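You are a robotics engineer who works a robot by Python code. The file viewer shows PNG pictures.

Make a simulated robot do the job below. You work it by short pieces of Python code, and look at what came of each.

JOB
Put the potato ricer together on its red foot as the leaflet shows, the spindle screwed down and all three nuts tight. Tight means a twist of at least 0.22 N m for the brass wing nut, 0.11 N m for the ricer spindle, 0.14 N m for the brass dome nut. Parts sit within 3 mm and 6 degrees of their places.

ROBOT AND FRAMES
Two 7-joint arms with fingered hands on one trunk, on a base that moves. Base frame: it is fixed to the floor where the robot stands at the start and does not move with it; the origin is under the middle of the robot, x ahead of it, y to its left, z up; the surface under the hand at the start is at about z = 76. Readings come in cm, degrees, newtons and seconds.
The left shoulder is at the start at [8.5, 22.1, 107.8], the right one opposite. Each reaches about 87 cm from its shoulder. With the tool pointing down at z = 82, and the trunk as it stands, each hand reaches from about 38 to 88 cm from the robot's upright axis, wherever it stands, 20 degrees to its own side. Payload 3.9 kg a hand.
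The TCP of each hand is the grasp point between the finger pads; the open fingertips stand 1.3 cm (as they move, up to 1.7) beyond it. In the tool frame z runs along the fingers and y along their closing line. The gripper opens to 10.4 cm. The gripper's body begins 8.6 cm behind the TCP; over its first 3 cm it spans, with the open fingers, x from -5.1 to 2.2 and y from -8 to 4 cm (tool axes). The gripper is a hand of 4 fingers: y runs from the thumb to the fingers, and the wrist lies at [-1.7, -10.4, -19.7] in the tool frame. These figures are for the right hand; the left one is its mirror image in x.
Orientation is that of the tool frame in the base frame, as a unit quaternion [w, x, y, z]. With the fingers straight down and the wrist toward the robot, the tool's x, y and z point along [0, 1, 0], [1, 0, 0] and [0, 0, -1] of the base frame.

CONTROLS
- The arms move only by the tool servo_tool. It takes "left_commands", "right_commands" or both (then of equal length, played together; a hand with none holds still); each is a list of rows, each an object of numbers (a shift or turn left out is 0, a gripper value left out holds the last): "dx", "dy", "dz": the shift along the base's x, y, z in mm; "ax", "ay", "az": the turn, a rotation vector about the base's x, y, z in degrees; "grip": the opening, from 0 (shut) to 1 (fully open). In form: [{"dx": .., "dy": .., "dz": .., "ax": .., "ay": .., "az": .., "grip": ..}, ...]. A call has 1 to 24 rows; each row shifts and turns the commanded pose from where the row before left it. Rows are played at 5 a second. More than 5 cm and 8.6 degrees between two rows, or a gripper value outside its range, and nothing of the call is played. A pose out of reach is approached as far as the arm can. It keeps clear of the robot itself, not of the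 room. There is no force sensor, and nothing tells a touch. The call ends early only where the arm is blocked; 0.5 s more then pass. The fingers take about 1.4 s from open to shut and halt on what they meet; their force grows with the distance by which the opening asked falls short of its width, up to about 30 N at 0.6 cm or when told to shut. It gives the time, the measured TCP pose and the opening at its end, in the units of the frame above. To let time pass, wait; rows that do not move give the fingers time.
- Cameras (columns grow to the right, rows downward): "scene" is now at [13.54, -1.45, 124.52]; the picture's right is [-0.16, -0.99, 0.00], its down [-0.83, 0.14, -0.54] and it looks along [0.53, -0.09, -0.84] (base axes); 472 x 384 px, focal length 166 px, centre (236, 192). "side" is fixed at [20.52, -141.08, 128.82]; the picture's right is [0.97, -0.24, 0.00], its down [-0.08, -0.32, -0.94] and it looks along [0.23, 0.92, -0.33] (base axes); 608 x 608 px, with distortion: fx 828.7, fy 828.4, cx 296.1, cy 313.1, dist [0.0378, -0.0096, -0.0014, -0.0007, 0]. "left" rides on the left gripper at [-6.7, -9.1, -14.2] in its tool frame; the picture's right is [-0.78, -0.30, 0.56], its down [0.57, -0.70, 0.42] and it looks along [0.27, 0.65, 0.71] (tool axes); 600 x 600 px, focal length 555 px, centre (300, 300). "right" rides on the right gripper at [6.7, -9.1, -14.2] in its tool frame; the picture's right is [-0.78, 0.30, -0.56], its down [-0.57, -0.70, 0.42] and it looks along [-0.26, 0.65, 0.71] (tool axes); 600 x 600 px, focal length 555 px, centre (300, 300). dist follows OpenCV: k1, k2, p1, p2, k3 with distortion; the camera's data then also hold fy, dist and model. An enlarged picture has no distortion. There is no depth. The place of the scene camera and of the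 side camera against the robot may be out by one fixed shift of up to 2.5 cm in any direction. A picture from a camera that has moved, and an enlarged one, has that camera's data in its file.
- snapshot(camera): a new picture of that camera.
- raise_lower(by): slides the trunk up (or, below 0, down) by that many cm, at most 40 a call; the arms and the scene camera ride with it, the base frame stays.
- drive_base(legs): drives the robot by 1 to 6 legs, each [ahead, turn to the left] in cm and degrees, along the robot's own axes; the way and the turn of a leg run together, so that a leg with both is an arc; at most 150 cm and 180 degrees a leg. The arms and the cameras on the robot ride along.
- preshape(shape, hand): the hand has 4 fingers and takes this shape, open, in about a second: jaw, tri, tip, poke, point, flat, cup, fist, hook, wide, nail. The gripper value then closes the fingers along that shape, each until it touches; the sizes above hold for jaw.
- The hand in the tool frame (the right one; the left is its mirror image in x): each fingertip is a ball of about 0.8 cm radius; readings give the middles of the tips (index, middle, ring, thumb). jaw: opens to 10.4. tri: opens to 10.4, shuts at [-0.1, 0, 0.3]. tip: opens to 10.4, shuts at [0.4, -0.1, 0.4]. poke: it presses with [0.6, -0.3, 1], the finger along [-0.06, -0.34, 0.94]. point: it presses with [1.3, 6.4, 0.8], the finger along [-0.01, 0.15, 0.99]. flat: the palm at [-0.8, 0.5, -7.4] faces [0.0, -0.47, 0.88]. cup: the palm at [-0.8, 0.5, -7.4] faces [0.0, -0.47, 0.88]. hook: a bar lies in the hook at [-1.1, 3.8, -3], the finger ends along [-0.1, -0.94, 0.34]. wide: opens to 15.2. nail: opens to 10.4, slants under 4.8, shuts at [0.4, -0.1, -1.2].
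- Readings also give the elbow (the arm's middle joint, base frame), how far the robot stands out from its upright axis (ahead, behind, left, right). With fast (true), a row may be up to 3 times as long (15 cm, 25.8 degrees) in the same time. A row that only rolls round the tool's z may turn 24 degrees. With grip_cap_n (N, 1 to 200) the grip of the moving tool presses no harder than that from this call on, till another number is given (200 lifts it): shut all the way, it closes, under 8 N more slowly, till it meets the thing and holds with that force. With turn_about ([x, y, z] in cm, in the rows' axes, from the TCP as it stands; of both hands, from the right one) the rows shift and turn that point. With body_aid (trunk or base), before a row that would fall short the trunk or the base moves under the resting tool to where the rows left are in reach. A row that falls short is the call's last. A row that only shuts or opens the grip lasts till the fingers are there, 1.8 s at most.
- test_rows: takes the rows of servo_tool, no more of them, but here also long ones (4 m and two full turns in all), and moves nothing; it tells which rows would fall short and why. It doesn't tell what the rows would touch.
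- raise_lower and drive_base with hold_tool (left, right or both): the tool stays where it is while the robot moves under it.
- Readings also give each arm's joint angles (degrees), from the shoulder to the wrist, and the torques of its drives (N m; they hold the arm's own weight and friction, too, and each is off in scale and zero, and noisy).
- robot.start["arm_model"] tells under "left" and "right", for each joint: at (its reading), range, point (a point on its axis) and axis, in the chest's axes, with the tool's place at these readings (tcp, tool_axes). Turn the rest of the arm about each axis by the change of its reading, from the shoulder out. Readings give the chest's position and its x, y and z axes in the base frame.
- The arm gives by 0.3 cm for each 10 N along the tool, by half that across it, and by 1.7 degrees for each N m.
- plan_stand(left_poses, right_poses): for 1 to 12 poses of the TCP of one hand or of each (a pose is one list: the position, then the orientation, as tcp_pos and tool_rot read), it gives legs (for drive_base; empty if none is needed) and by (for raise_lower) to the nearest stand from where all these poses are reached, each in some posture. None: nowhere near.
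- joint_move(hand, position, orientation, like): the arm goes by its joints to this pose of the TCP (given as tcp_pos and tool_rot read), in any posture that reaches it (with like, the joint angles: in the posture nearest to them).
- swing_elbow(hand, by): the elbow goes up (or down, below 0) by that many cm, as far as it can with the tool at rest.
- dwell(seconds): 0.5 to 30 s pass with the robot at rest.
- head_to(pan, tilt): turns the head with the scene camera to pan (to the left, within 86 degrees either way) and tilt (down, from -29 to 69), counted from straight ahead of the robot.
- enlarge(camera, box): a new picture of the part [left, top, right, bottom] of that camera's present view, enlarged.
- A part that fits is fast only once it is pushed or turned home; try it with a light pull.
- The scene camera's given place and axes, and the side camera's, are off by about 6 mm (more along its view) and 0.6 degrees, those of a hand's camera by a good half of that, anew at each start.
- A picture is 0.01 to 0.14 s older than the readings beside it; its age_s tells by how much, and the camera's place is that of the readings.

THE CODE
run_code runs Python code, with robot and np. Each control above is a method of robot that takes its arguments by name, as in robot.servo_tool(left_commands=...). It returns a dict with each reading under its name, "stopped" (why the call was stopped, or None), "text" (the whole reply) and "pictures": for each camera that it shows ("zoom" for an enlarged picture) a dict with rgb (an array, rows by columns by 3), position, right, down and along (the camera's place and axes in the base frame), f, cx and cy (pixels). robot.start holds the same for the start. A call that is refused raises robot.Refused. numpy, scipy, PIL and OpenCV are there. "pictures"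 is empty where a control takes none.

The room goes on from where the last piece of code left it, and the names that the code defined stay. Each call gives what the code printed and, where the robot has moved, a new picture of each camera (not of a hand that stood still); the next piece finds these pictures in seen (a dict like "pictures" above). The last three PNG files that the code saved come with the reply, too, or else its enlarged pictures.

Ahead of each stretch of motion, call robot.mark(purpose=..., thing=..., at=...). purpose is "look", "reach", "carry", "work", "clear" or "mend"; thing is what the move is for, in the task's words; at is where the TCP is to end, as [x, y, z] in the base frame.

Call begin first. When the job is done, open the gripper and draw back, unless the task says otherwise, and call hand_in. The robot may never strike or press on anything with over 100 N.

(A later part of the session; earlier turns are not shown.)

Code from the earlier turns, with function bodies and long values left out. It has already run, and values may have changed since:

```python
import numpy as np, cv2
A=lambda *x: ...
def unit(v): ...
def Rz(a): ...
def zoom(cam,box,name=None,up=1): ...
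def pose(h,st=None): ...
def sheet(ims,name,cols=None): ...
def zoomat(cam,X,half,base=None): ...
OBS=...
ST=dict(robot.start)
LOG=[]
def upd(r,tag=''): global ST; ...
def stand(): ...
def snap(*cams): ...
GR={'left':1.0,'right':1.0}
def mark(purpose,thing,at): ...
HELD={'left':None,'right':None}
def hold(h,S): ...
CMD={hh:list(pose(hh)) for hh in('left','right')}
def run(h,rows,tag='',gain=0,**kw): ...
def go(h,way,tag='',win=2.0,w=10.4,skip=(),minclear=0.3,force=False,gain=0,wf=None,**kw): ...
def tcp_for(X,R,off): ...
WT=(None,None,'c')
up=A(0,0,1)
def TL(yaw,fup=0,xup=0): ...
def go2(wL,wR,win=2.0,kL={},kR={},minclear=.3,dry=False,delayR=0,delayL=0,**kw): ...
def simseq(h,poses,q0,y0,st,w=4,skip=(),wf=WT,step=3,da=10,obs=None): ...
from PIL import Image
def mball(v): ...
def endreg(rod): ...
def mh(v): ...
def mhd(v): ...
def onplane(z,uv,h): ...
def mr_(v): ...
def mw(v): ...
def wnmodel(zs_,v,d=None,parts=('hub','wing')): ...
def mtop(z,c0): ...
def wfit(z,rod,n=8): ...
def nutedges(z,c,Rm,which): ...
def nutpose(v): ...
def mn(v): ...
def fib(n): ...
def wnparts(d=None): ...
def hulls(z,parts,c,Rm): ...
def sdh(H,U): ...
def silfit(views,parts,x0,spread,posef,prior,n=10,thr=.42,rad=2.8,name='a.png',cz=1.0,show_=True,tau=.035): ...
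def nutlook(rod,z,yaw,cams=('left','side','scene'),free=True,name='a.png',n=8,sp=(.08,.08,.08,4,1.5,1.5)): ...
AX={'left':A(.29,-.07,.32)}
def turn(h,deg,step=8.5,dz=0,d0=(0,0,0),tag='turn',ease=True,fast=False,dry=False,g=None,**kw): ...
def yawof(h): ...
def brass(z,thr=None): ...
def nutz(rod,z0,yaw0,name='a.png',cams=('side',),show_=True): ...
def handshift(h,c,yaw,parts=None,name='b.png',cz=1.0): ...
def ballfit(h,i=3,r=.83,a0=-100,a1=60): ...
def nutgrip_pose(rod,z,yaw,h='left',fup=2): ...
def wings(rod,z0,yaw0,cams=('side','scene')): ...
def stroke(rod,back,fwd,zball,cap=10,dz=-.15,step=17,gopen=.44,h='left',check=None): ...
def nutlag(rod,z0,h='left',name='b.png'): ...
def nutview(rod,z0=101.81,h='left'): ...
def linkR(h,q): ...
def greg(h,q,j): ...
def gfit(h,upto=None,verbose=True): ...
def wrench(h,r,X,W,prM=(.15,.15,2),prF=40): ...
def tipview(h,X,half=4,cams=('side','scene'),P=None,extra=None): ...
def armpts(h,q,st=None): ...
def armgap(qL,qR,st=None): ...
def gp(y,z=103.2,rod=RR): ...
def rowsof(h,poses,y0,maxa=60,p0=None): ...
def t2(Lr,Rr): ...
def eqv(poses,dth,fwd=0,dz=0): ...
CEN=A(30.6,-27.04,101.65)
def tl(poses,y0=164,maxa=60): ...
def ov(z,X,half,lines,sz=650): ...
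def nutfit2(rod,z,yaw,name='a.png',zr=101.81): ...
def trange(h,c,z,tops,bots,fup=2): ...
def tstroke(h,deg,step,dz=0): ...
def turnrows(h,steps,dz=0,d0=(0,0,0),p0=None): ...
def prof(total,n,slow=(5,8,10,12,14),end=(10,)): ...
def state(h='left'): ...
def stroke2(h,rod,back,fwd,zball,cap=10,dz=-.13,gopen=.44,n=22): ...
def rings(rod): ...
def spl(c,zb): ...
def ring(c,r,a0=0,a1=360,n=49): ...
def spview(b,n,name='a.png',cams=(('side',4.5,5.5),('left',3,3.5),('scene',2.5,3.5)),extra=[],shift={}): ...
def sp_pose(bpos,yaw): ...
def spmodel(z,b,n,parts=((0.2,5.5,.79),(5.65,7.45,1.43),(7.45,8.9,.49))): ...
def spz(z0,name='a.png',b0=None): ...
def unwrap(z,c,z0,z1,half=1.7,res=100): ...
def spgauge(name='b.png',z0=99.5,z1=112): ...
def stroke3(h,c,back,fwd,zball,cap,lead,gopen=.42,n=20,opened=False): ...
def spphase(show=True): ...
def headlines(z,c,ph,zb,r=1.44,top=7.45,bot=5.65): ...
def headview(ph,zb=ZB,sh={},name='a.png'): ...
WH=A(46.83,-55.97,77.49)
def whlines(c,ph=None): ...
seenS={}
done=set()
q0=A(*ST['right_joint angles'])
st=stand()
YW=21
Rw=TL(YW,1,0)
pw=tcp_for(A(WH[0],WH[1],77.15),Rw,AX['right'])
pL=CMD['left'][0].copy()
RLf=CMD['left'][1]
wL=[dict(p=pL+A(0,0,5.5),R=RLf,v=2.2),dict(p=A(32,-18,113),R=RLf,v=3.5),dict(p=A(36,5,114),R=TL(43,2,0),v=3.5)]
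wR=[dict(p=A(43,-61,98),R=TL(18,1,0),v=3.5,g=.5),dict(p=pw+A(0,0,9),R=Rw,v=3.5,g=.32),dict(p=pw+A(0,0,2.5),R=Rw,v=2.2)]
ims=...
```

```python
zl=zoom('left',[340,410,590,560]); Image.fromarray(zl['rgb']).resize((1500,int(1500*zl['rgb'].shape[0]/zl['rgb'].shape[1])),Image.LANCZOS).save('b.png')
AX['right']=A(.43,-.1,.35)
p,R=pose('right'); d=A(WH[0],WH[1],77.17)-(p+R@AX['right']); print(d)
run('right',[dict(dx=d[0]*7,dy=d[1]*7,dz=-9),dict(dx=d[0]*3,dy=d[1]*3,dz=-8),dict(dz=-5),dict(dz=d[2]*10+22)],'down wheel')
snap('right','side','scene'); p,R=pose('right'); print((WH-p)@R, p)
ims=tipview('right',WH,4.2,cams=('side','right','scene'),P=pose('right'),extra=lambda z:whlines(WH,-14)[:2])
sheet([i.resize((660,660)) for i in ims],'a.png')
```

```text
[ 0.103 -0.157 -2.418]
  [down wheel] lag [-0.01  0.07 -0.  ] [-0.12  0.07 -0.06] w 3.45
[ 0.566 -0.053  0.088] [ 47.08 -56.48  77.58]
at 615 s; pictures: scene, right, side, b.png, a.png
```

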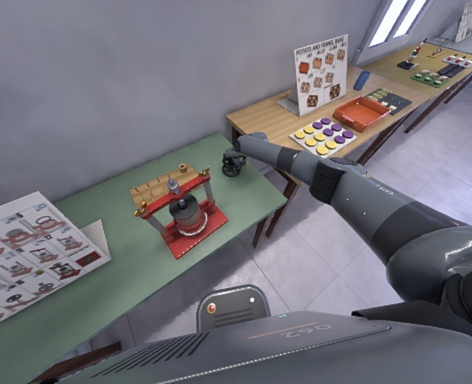

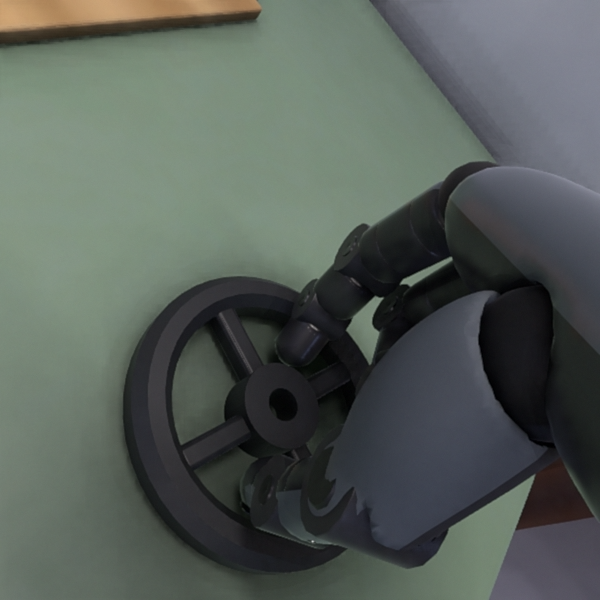

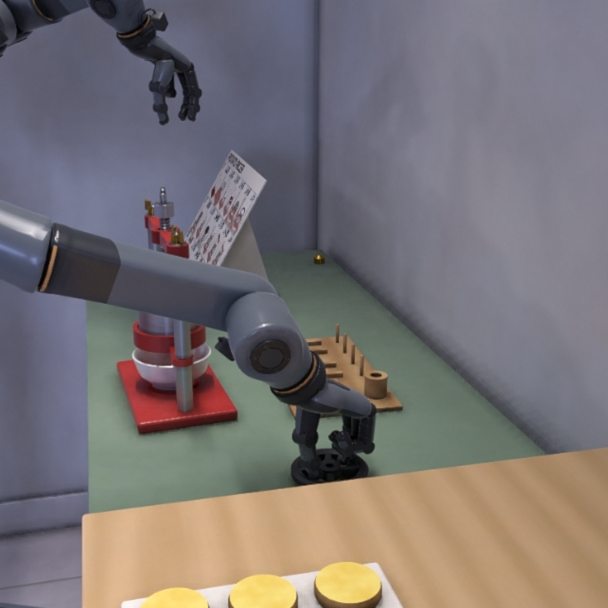

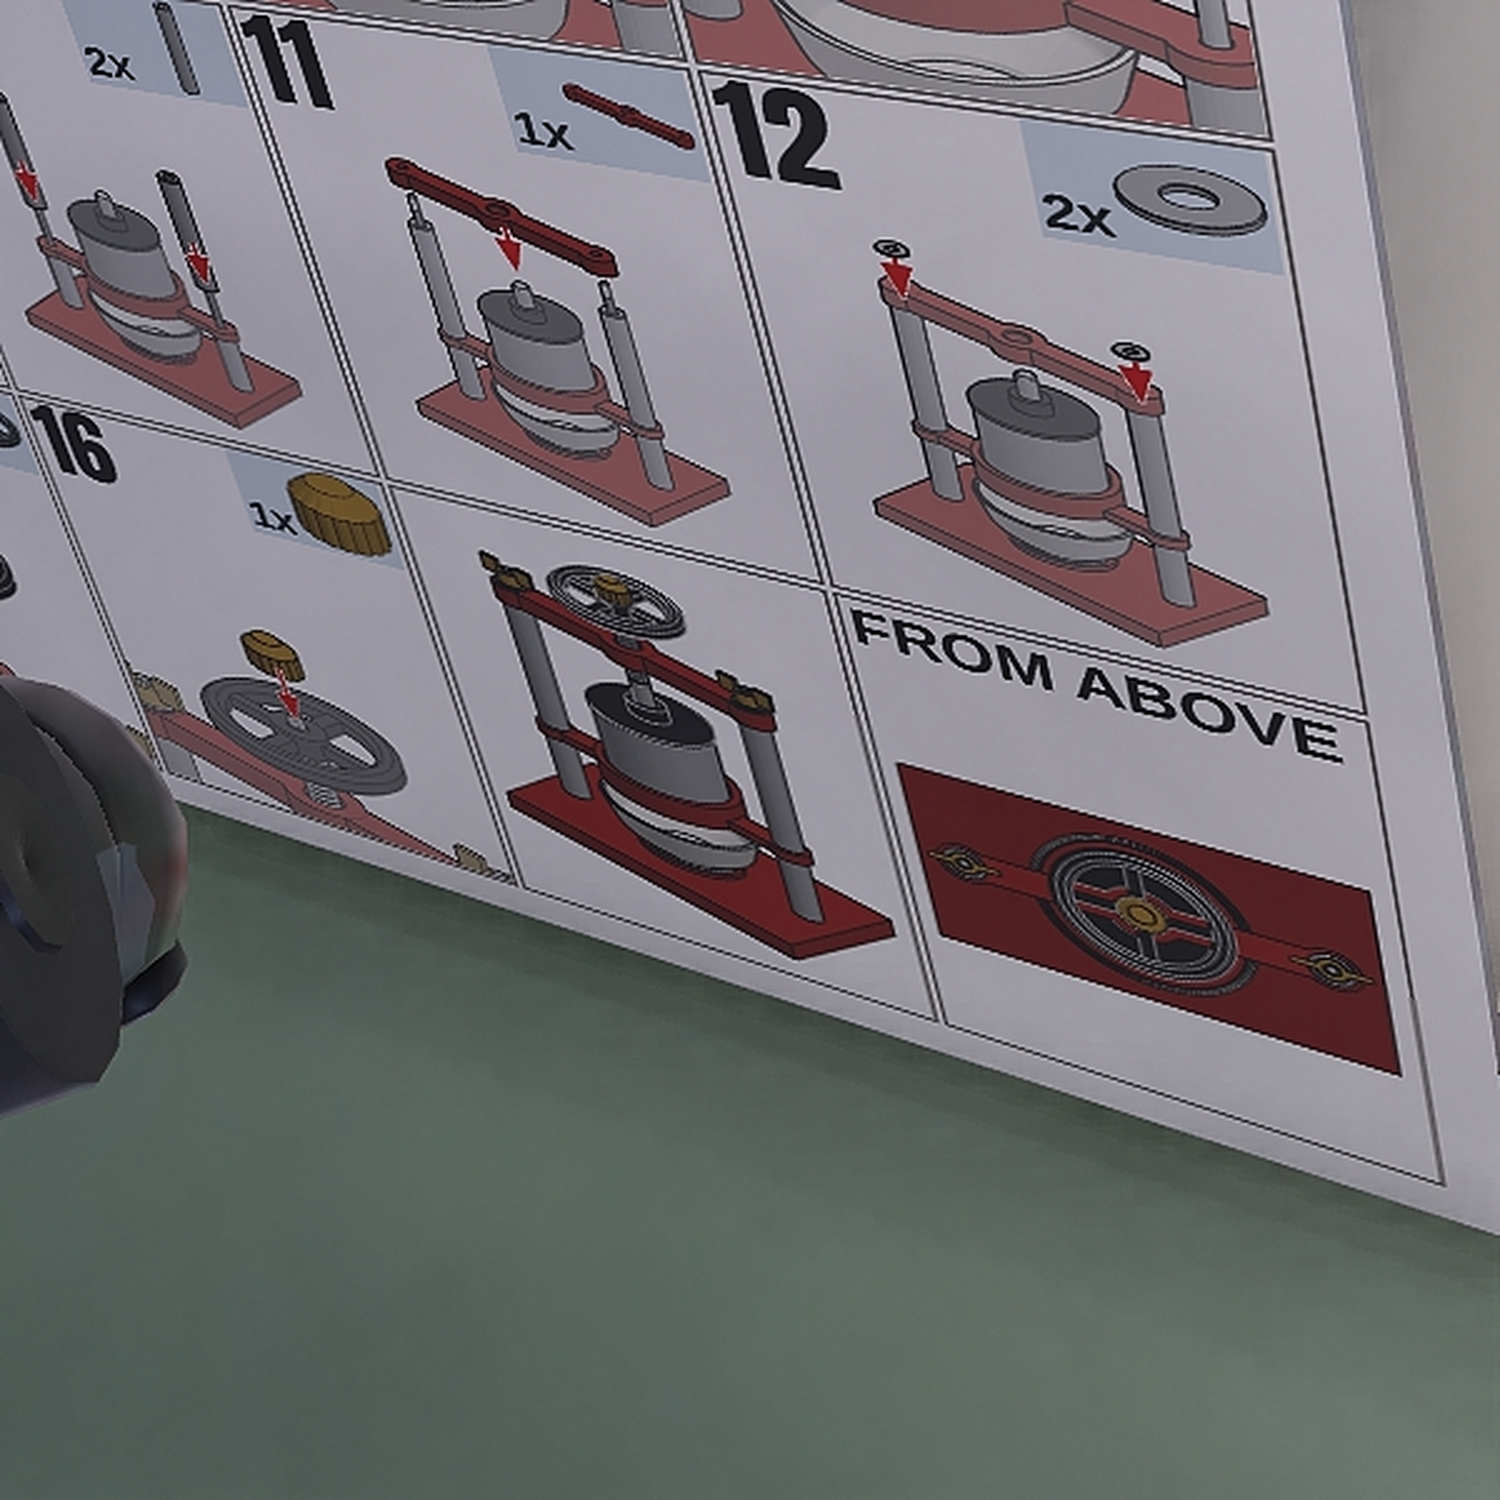

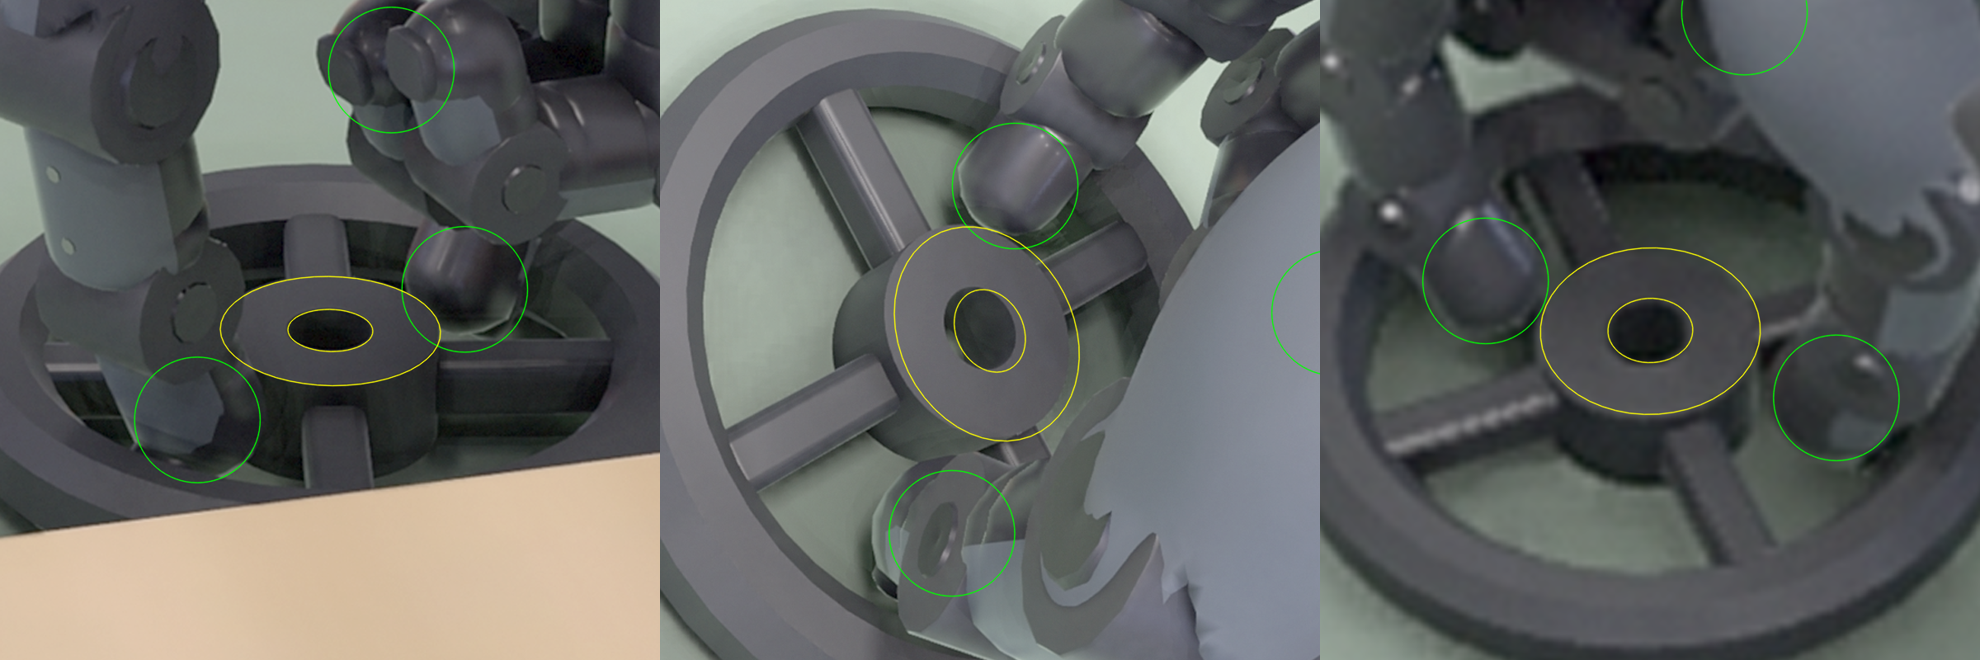

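```python
R=CMD['right'][1]; d=.17*R[:,0]
run('right',[dict(dx=d[0]*10,dy=d[1]*10,dz=-1.2),dict(grip=0),dict(dx=0),dict(dx=0)],'close',grip_cap_n=14); print(ST['right_fingertips'])
mark('carry','handwheel',A(CEN[0],CEN[1],106.7))
run('right',[dict(dz=4),dict(dz=8),dict(dz=9),dict(dz=9)],'lift wheel'); print(ST['right_fingertips'])
snap('right','side','scene'); p,R=pose('right'); Wc=WH+A(0,0,3)
ims=tipview('right',Wc,5.5,cams=('side','right','scene'),P=pose('right'),extra=lambda z:whlines(Wc,-14))
sheet([i.resize((660,660)) for i in ims],'a.png')
```

```text
[close] lag [-0.08  0.04  0.13] [-0.12  0.07 -0.06] w 2.29
[[0.84, 1.94, 0.39], [-1.06, -0.35, -5.39], [-2.93, -0.63, -6.24], [-0.13, -1.93, 0.31]]
  [lift wheel] lag [0.08 0.05 0.12] [-0.15  0.23 -0.06] w 2.26
[[0.76, 1.79, 0.39], [-1.15, -0.3, -5.74], [-2.93, -0.52, -6.48], [-0.13, -1.93, 0.31]]
at 618 s; pictures: scene, right, side, a.png
```

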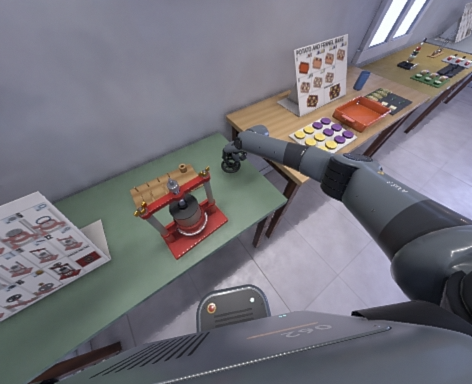

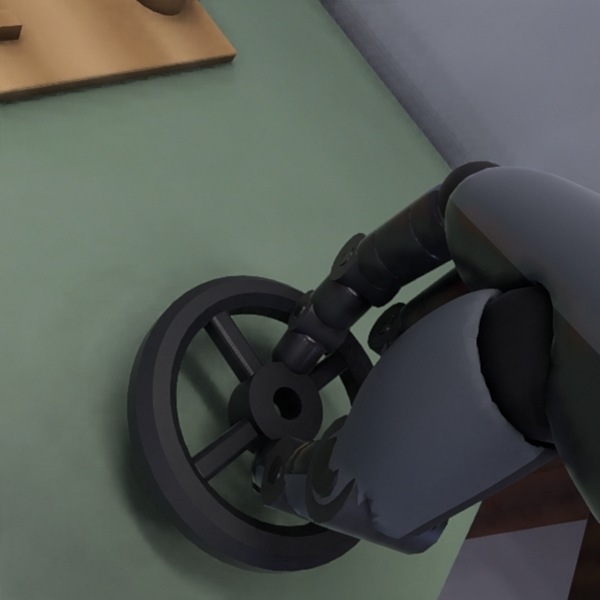

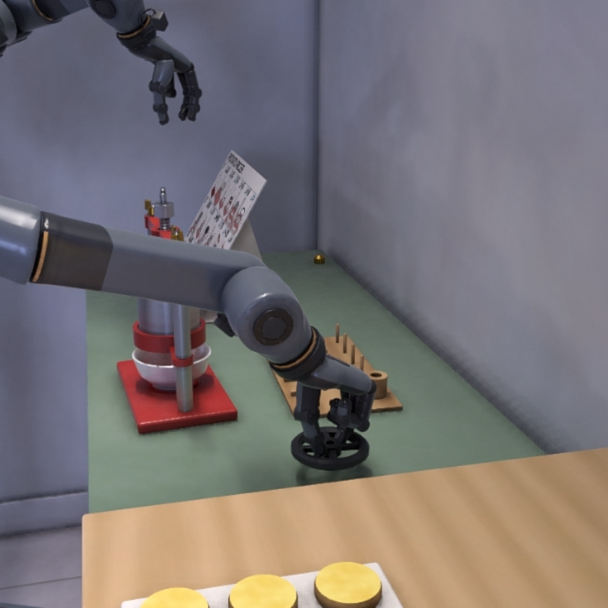

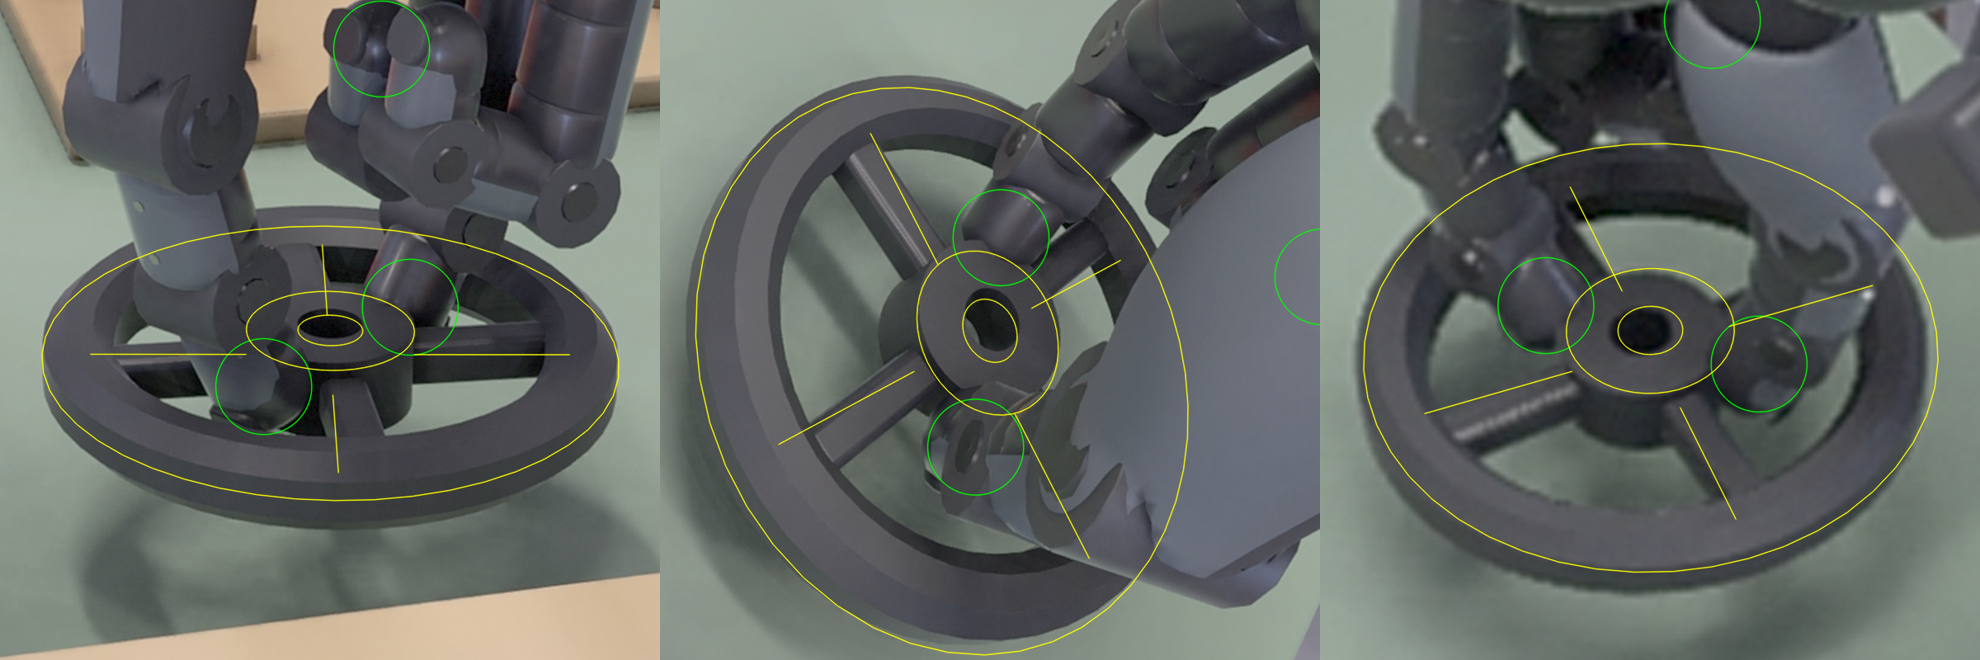

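```python
p,R=pose('right'); Wc=A(46.84,-55.85,80.53); wT=(Wc-p)@R; wN=up@R; print(wT)
hold('right',[[*(Wc+A(4.2*np.cos(a),4.2*np.sin(a),-.8)),.7] for a in np.linspace(0,2*np.pi,17)[:-1]]+[[*(Wc+A(0,0,-.75)),.75]])
OBS.pop('wheel',None)
Re=Rz(13)@CMD['right'][1]; pe=tcp_for(A(CEN[0],CEN[1],109.55),Re,wT)-A(.04,.05,.05)
p0=CMD['right'][0].copy()
wayW=[dict(p=p0+A(0,1,9),R=CMD['right'][1],v=3),dict(p=A(44,-47,104),R=Rz(5)@CMD['right'][1],v=4),dict(p=A(38,-36,111.8),R=Rz(10)@CMD['right'][1],v=4),dict(p=pe+A(1,-1.2,1.6),R=Re,v=3),dict(p=pe,R=Re,v=1.1)]
go('right',wayW,'wheel over',w=2.4,wf=WT); print(ST['right_fingertips'])
snap('right','side','scene'); p,R=pose('right'); Wc=p+R@wT; print(Wc)
def whl(c,n=up,ph=4.8):
    n=unit(n); e1=unit(np.cross(A(0,1,0),n)); e2=np.cross(n,e1); M=np.c_[e1,e2,n]
    L=[ring(A(0,0,0),1.4),ring(A(0,0,0),.54),ring(A(0,0,-.45),4.81),ring(A(0,0,-1.1),4.81,180,360),ring(A(0,0,-.13),4.48)]+[np.array([A(np.cos(a)*r,np.sin(a)*r,-.35) for r in(1.4,3.7)]) for a in np.radians(ph+90*np.arange(4))]
    return [c+l@M.T for l in L]
def whview(c,n=up,ph=4.8,name='a.png',half=5.4):
    X=c-A(0,0,1.2); ex=[ring(A(CEN[0],CEN[1],105.23),1.44),ring(A(CEN[0],CEN[1],103.45),1.44,180,360),ring(A(CEN[0],CEN[1],107.55),.3)]
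    sheet([ov(zoomat(k,X,half*1.05),X,half,whl(c,n,ph)+ex,660) for k in('side','right','scene')],name)
whview(Wc,R@wN)
```

```text
[ 0.554 -0.078  0.049]
sim: rows 19 min clear 1.4 stud at row 19.0 end clear 1.4 stud min margin 15 max err 0.01 q end [ 72.  46. -62. 129.  64. -67.  40.]  held: stud 0.5@19.0, spindle 2.8@19.0, table 3.4@0.5
  [wheel over] lag [-0.03  0.12  0.09] [-0.07  0.05  0.15] w 2.31
[[0.76, 1.79, 0.39], [-1.15, -0.3, -5.74], [-2.93, -0.52, -6.48], [0.03, -1.91, 0.34]]
[ 30.525 -26.975 109.59 ]
at 622 s; pictures: scene, right, side, a.png
```

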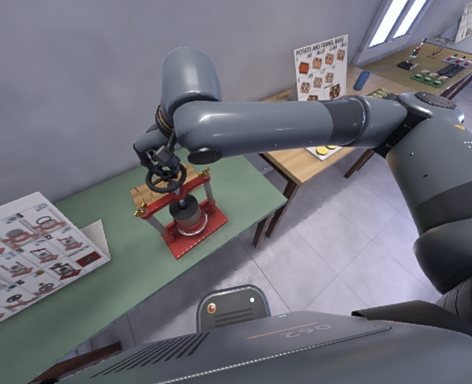

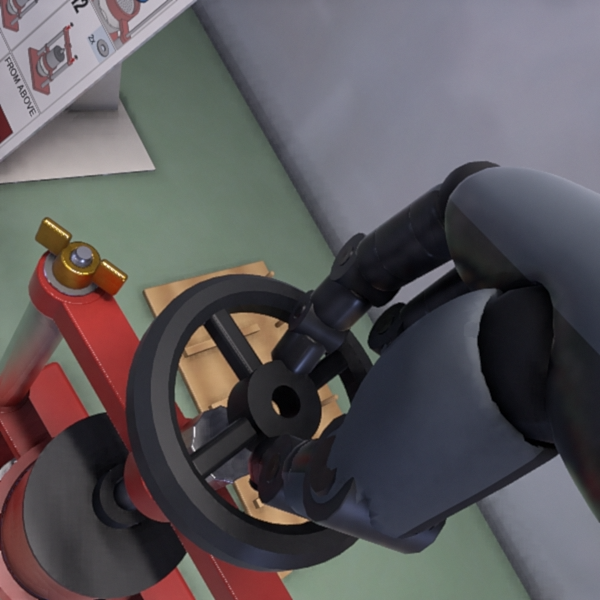

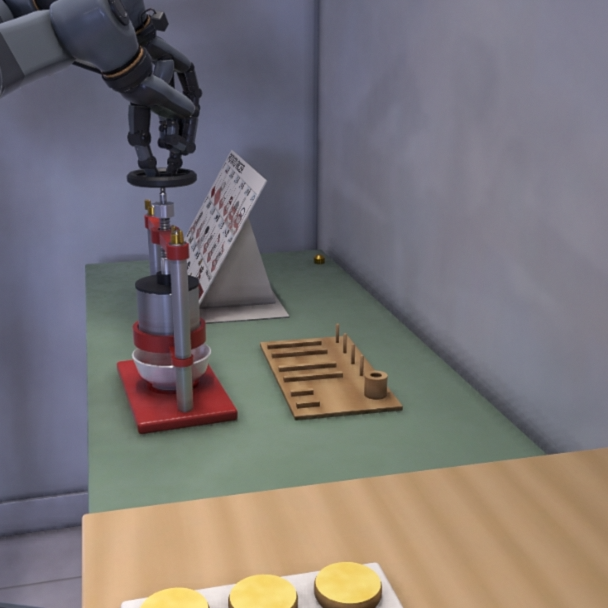

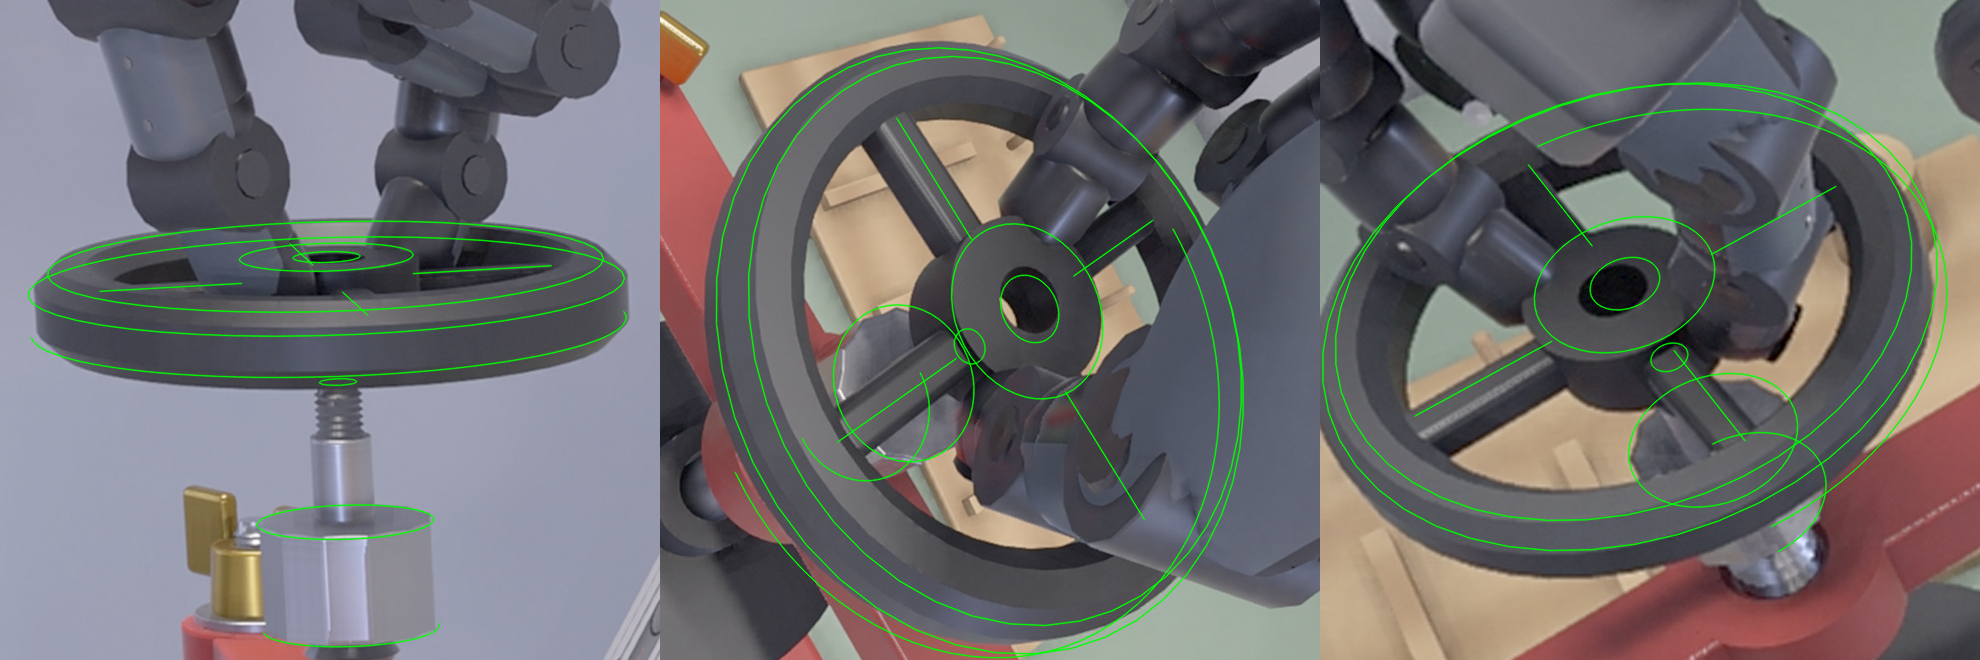

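```python
def whview2(c,zb=97.78,name='a.png',shr=A(0,0,0)):
    X=c-A(0,0,2.0); ims=[]
    for k in('right','scene'):
        z=zoomat(k,X,3.6); L=whl(c)[:2]+[ring(c-A(0,0,1.46),1.4)]+[l for l in headlines(z,CEN,-82.6,zb)[:1]]+[ring(CEN,1.02)]
        ims.append(ov(z,X,3.4,L,950))
    sheet(ims,name)
whview2(A(30.62,-26.8,109.6))
```

```text
at 622 s; pictures: a.png
```

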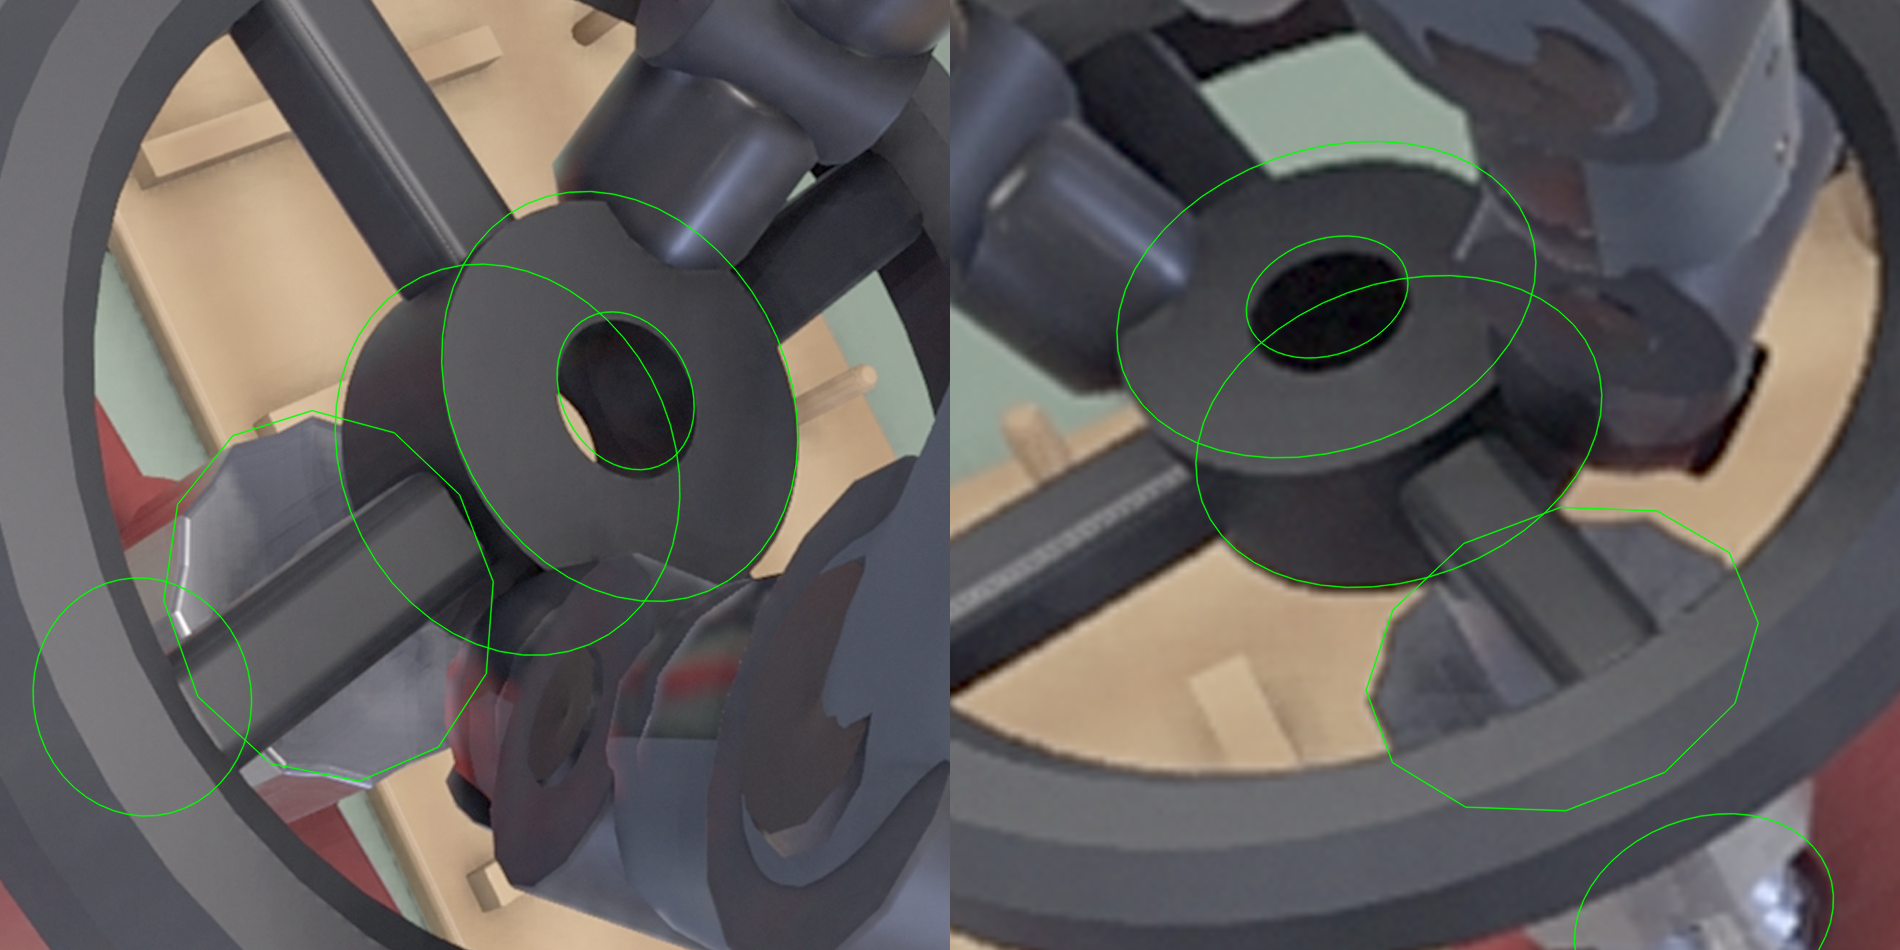

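```python
run('right',[dict(dx=-.2,dy=-2.0,dz=-1.5),dict(dy=-.6,dz=-2.5),dict(dz=-3.5),dict(dz=-3.5)],'wheel on stud'); print(ST['right_fingertips'])
snap('right','side','scene')
c=A(30.6,-27.04,108.4); whview(c,name='b.png'); whview2(c)
```

```text
[wheel on stud] lag [-0.07  0.06 -0.07] [-0.07  0.05  0.15] w 2.31
[[0.76, 1.79, 0.39], [-1.15, -0.3, -5.74], [-2.93, -0.52, -6.48], [0.03, -1.91, 0.34]]
at 623 s; pictures: scene, right, side, b.png, a.png
```

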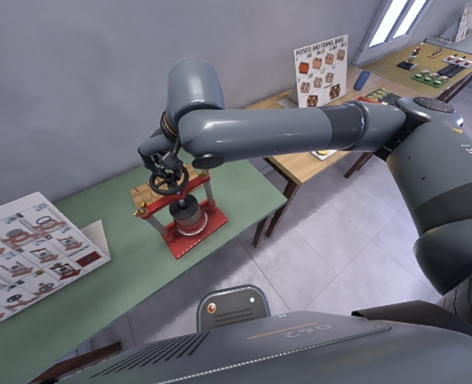

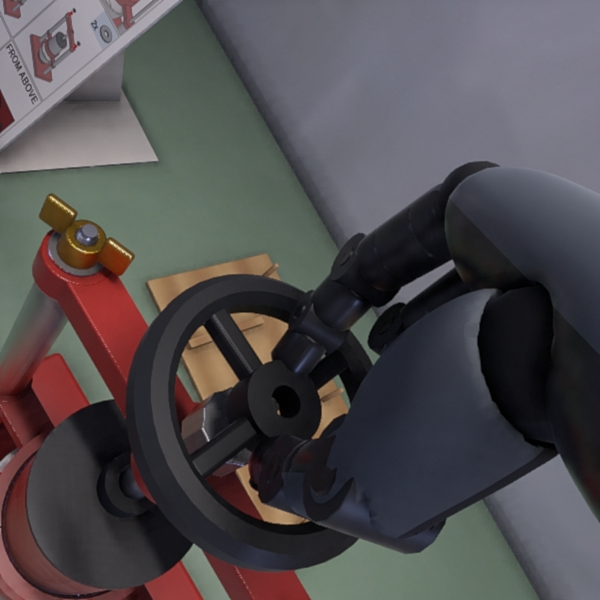

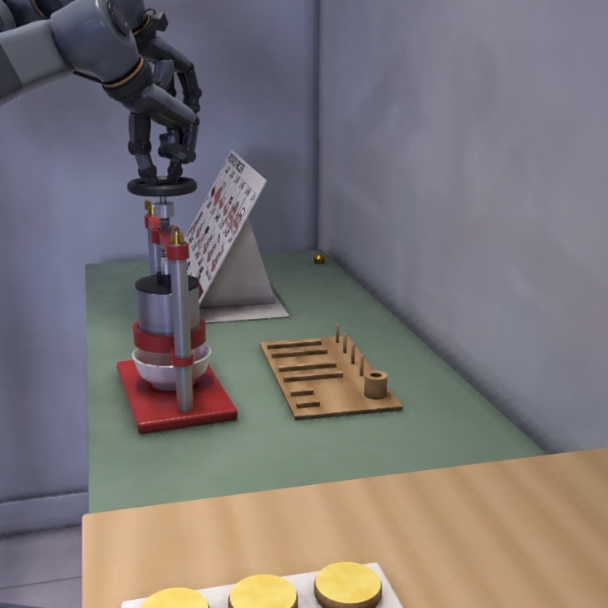

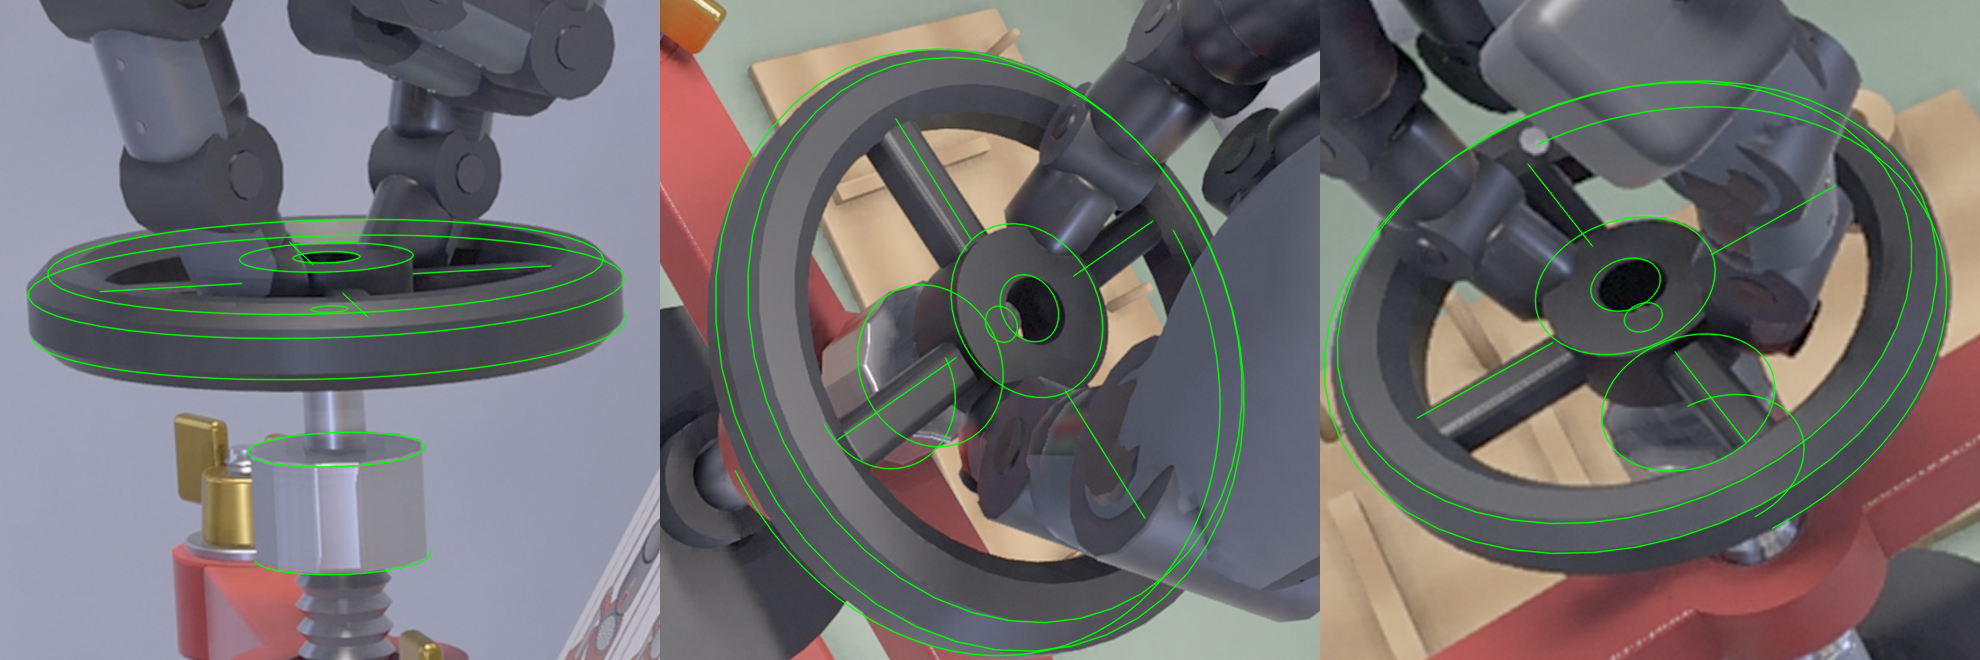

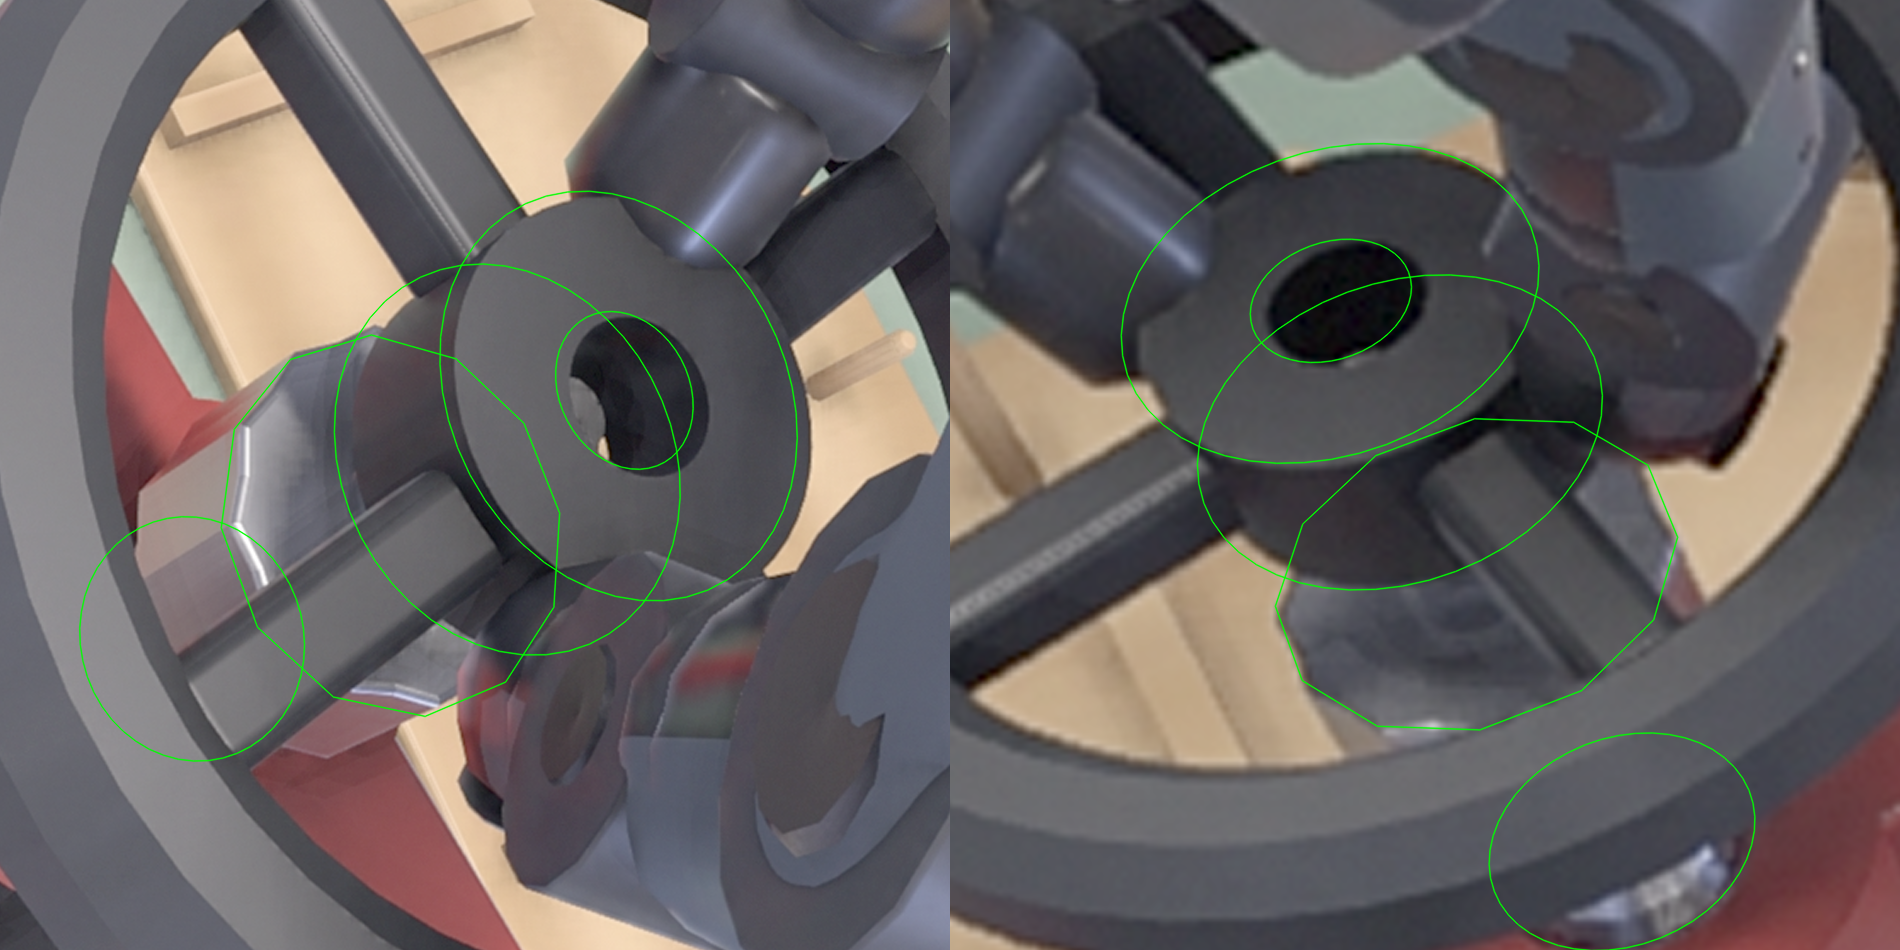

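```python
run('right',[dict(dy=.8,dz=-1),dict(dz=-2.5),dict(dz=-3),dict(dz=-4),dict(dz=-4),dict(dz=-3)],'wheel down'); print(ST['right_fingertips'])
snap('right','side','scene')
c=A(30.6,-27.04,106.65); whview(c,name='b.png'); whview2(c)
```

```text
[wheel down] lag [-0.03  0.17 -0.06] [-0.07  0.05  0.15] w 2.3
[[0.76, 1.79, 0.39], [-1.15, -0.3, -5.74], [-2.93, -0.52, -6.48], [0.03, -1.91, 0.34]]
at 625 s; pictures: scene, right, side, b.png, a.png
```

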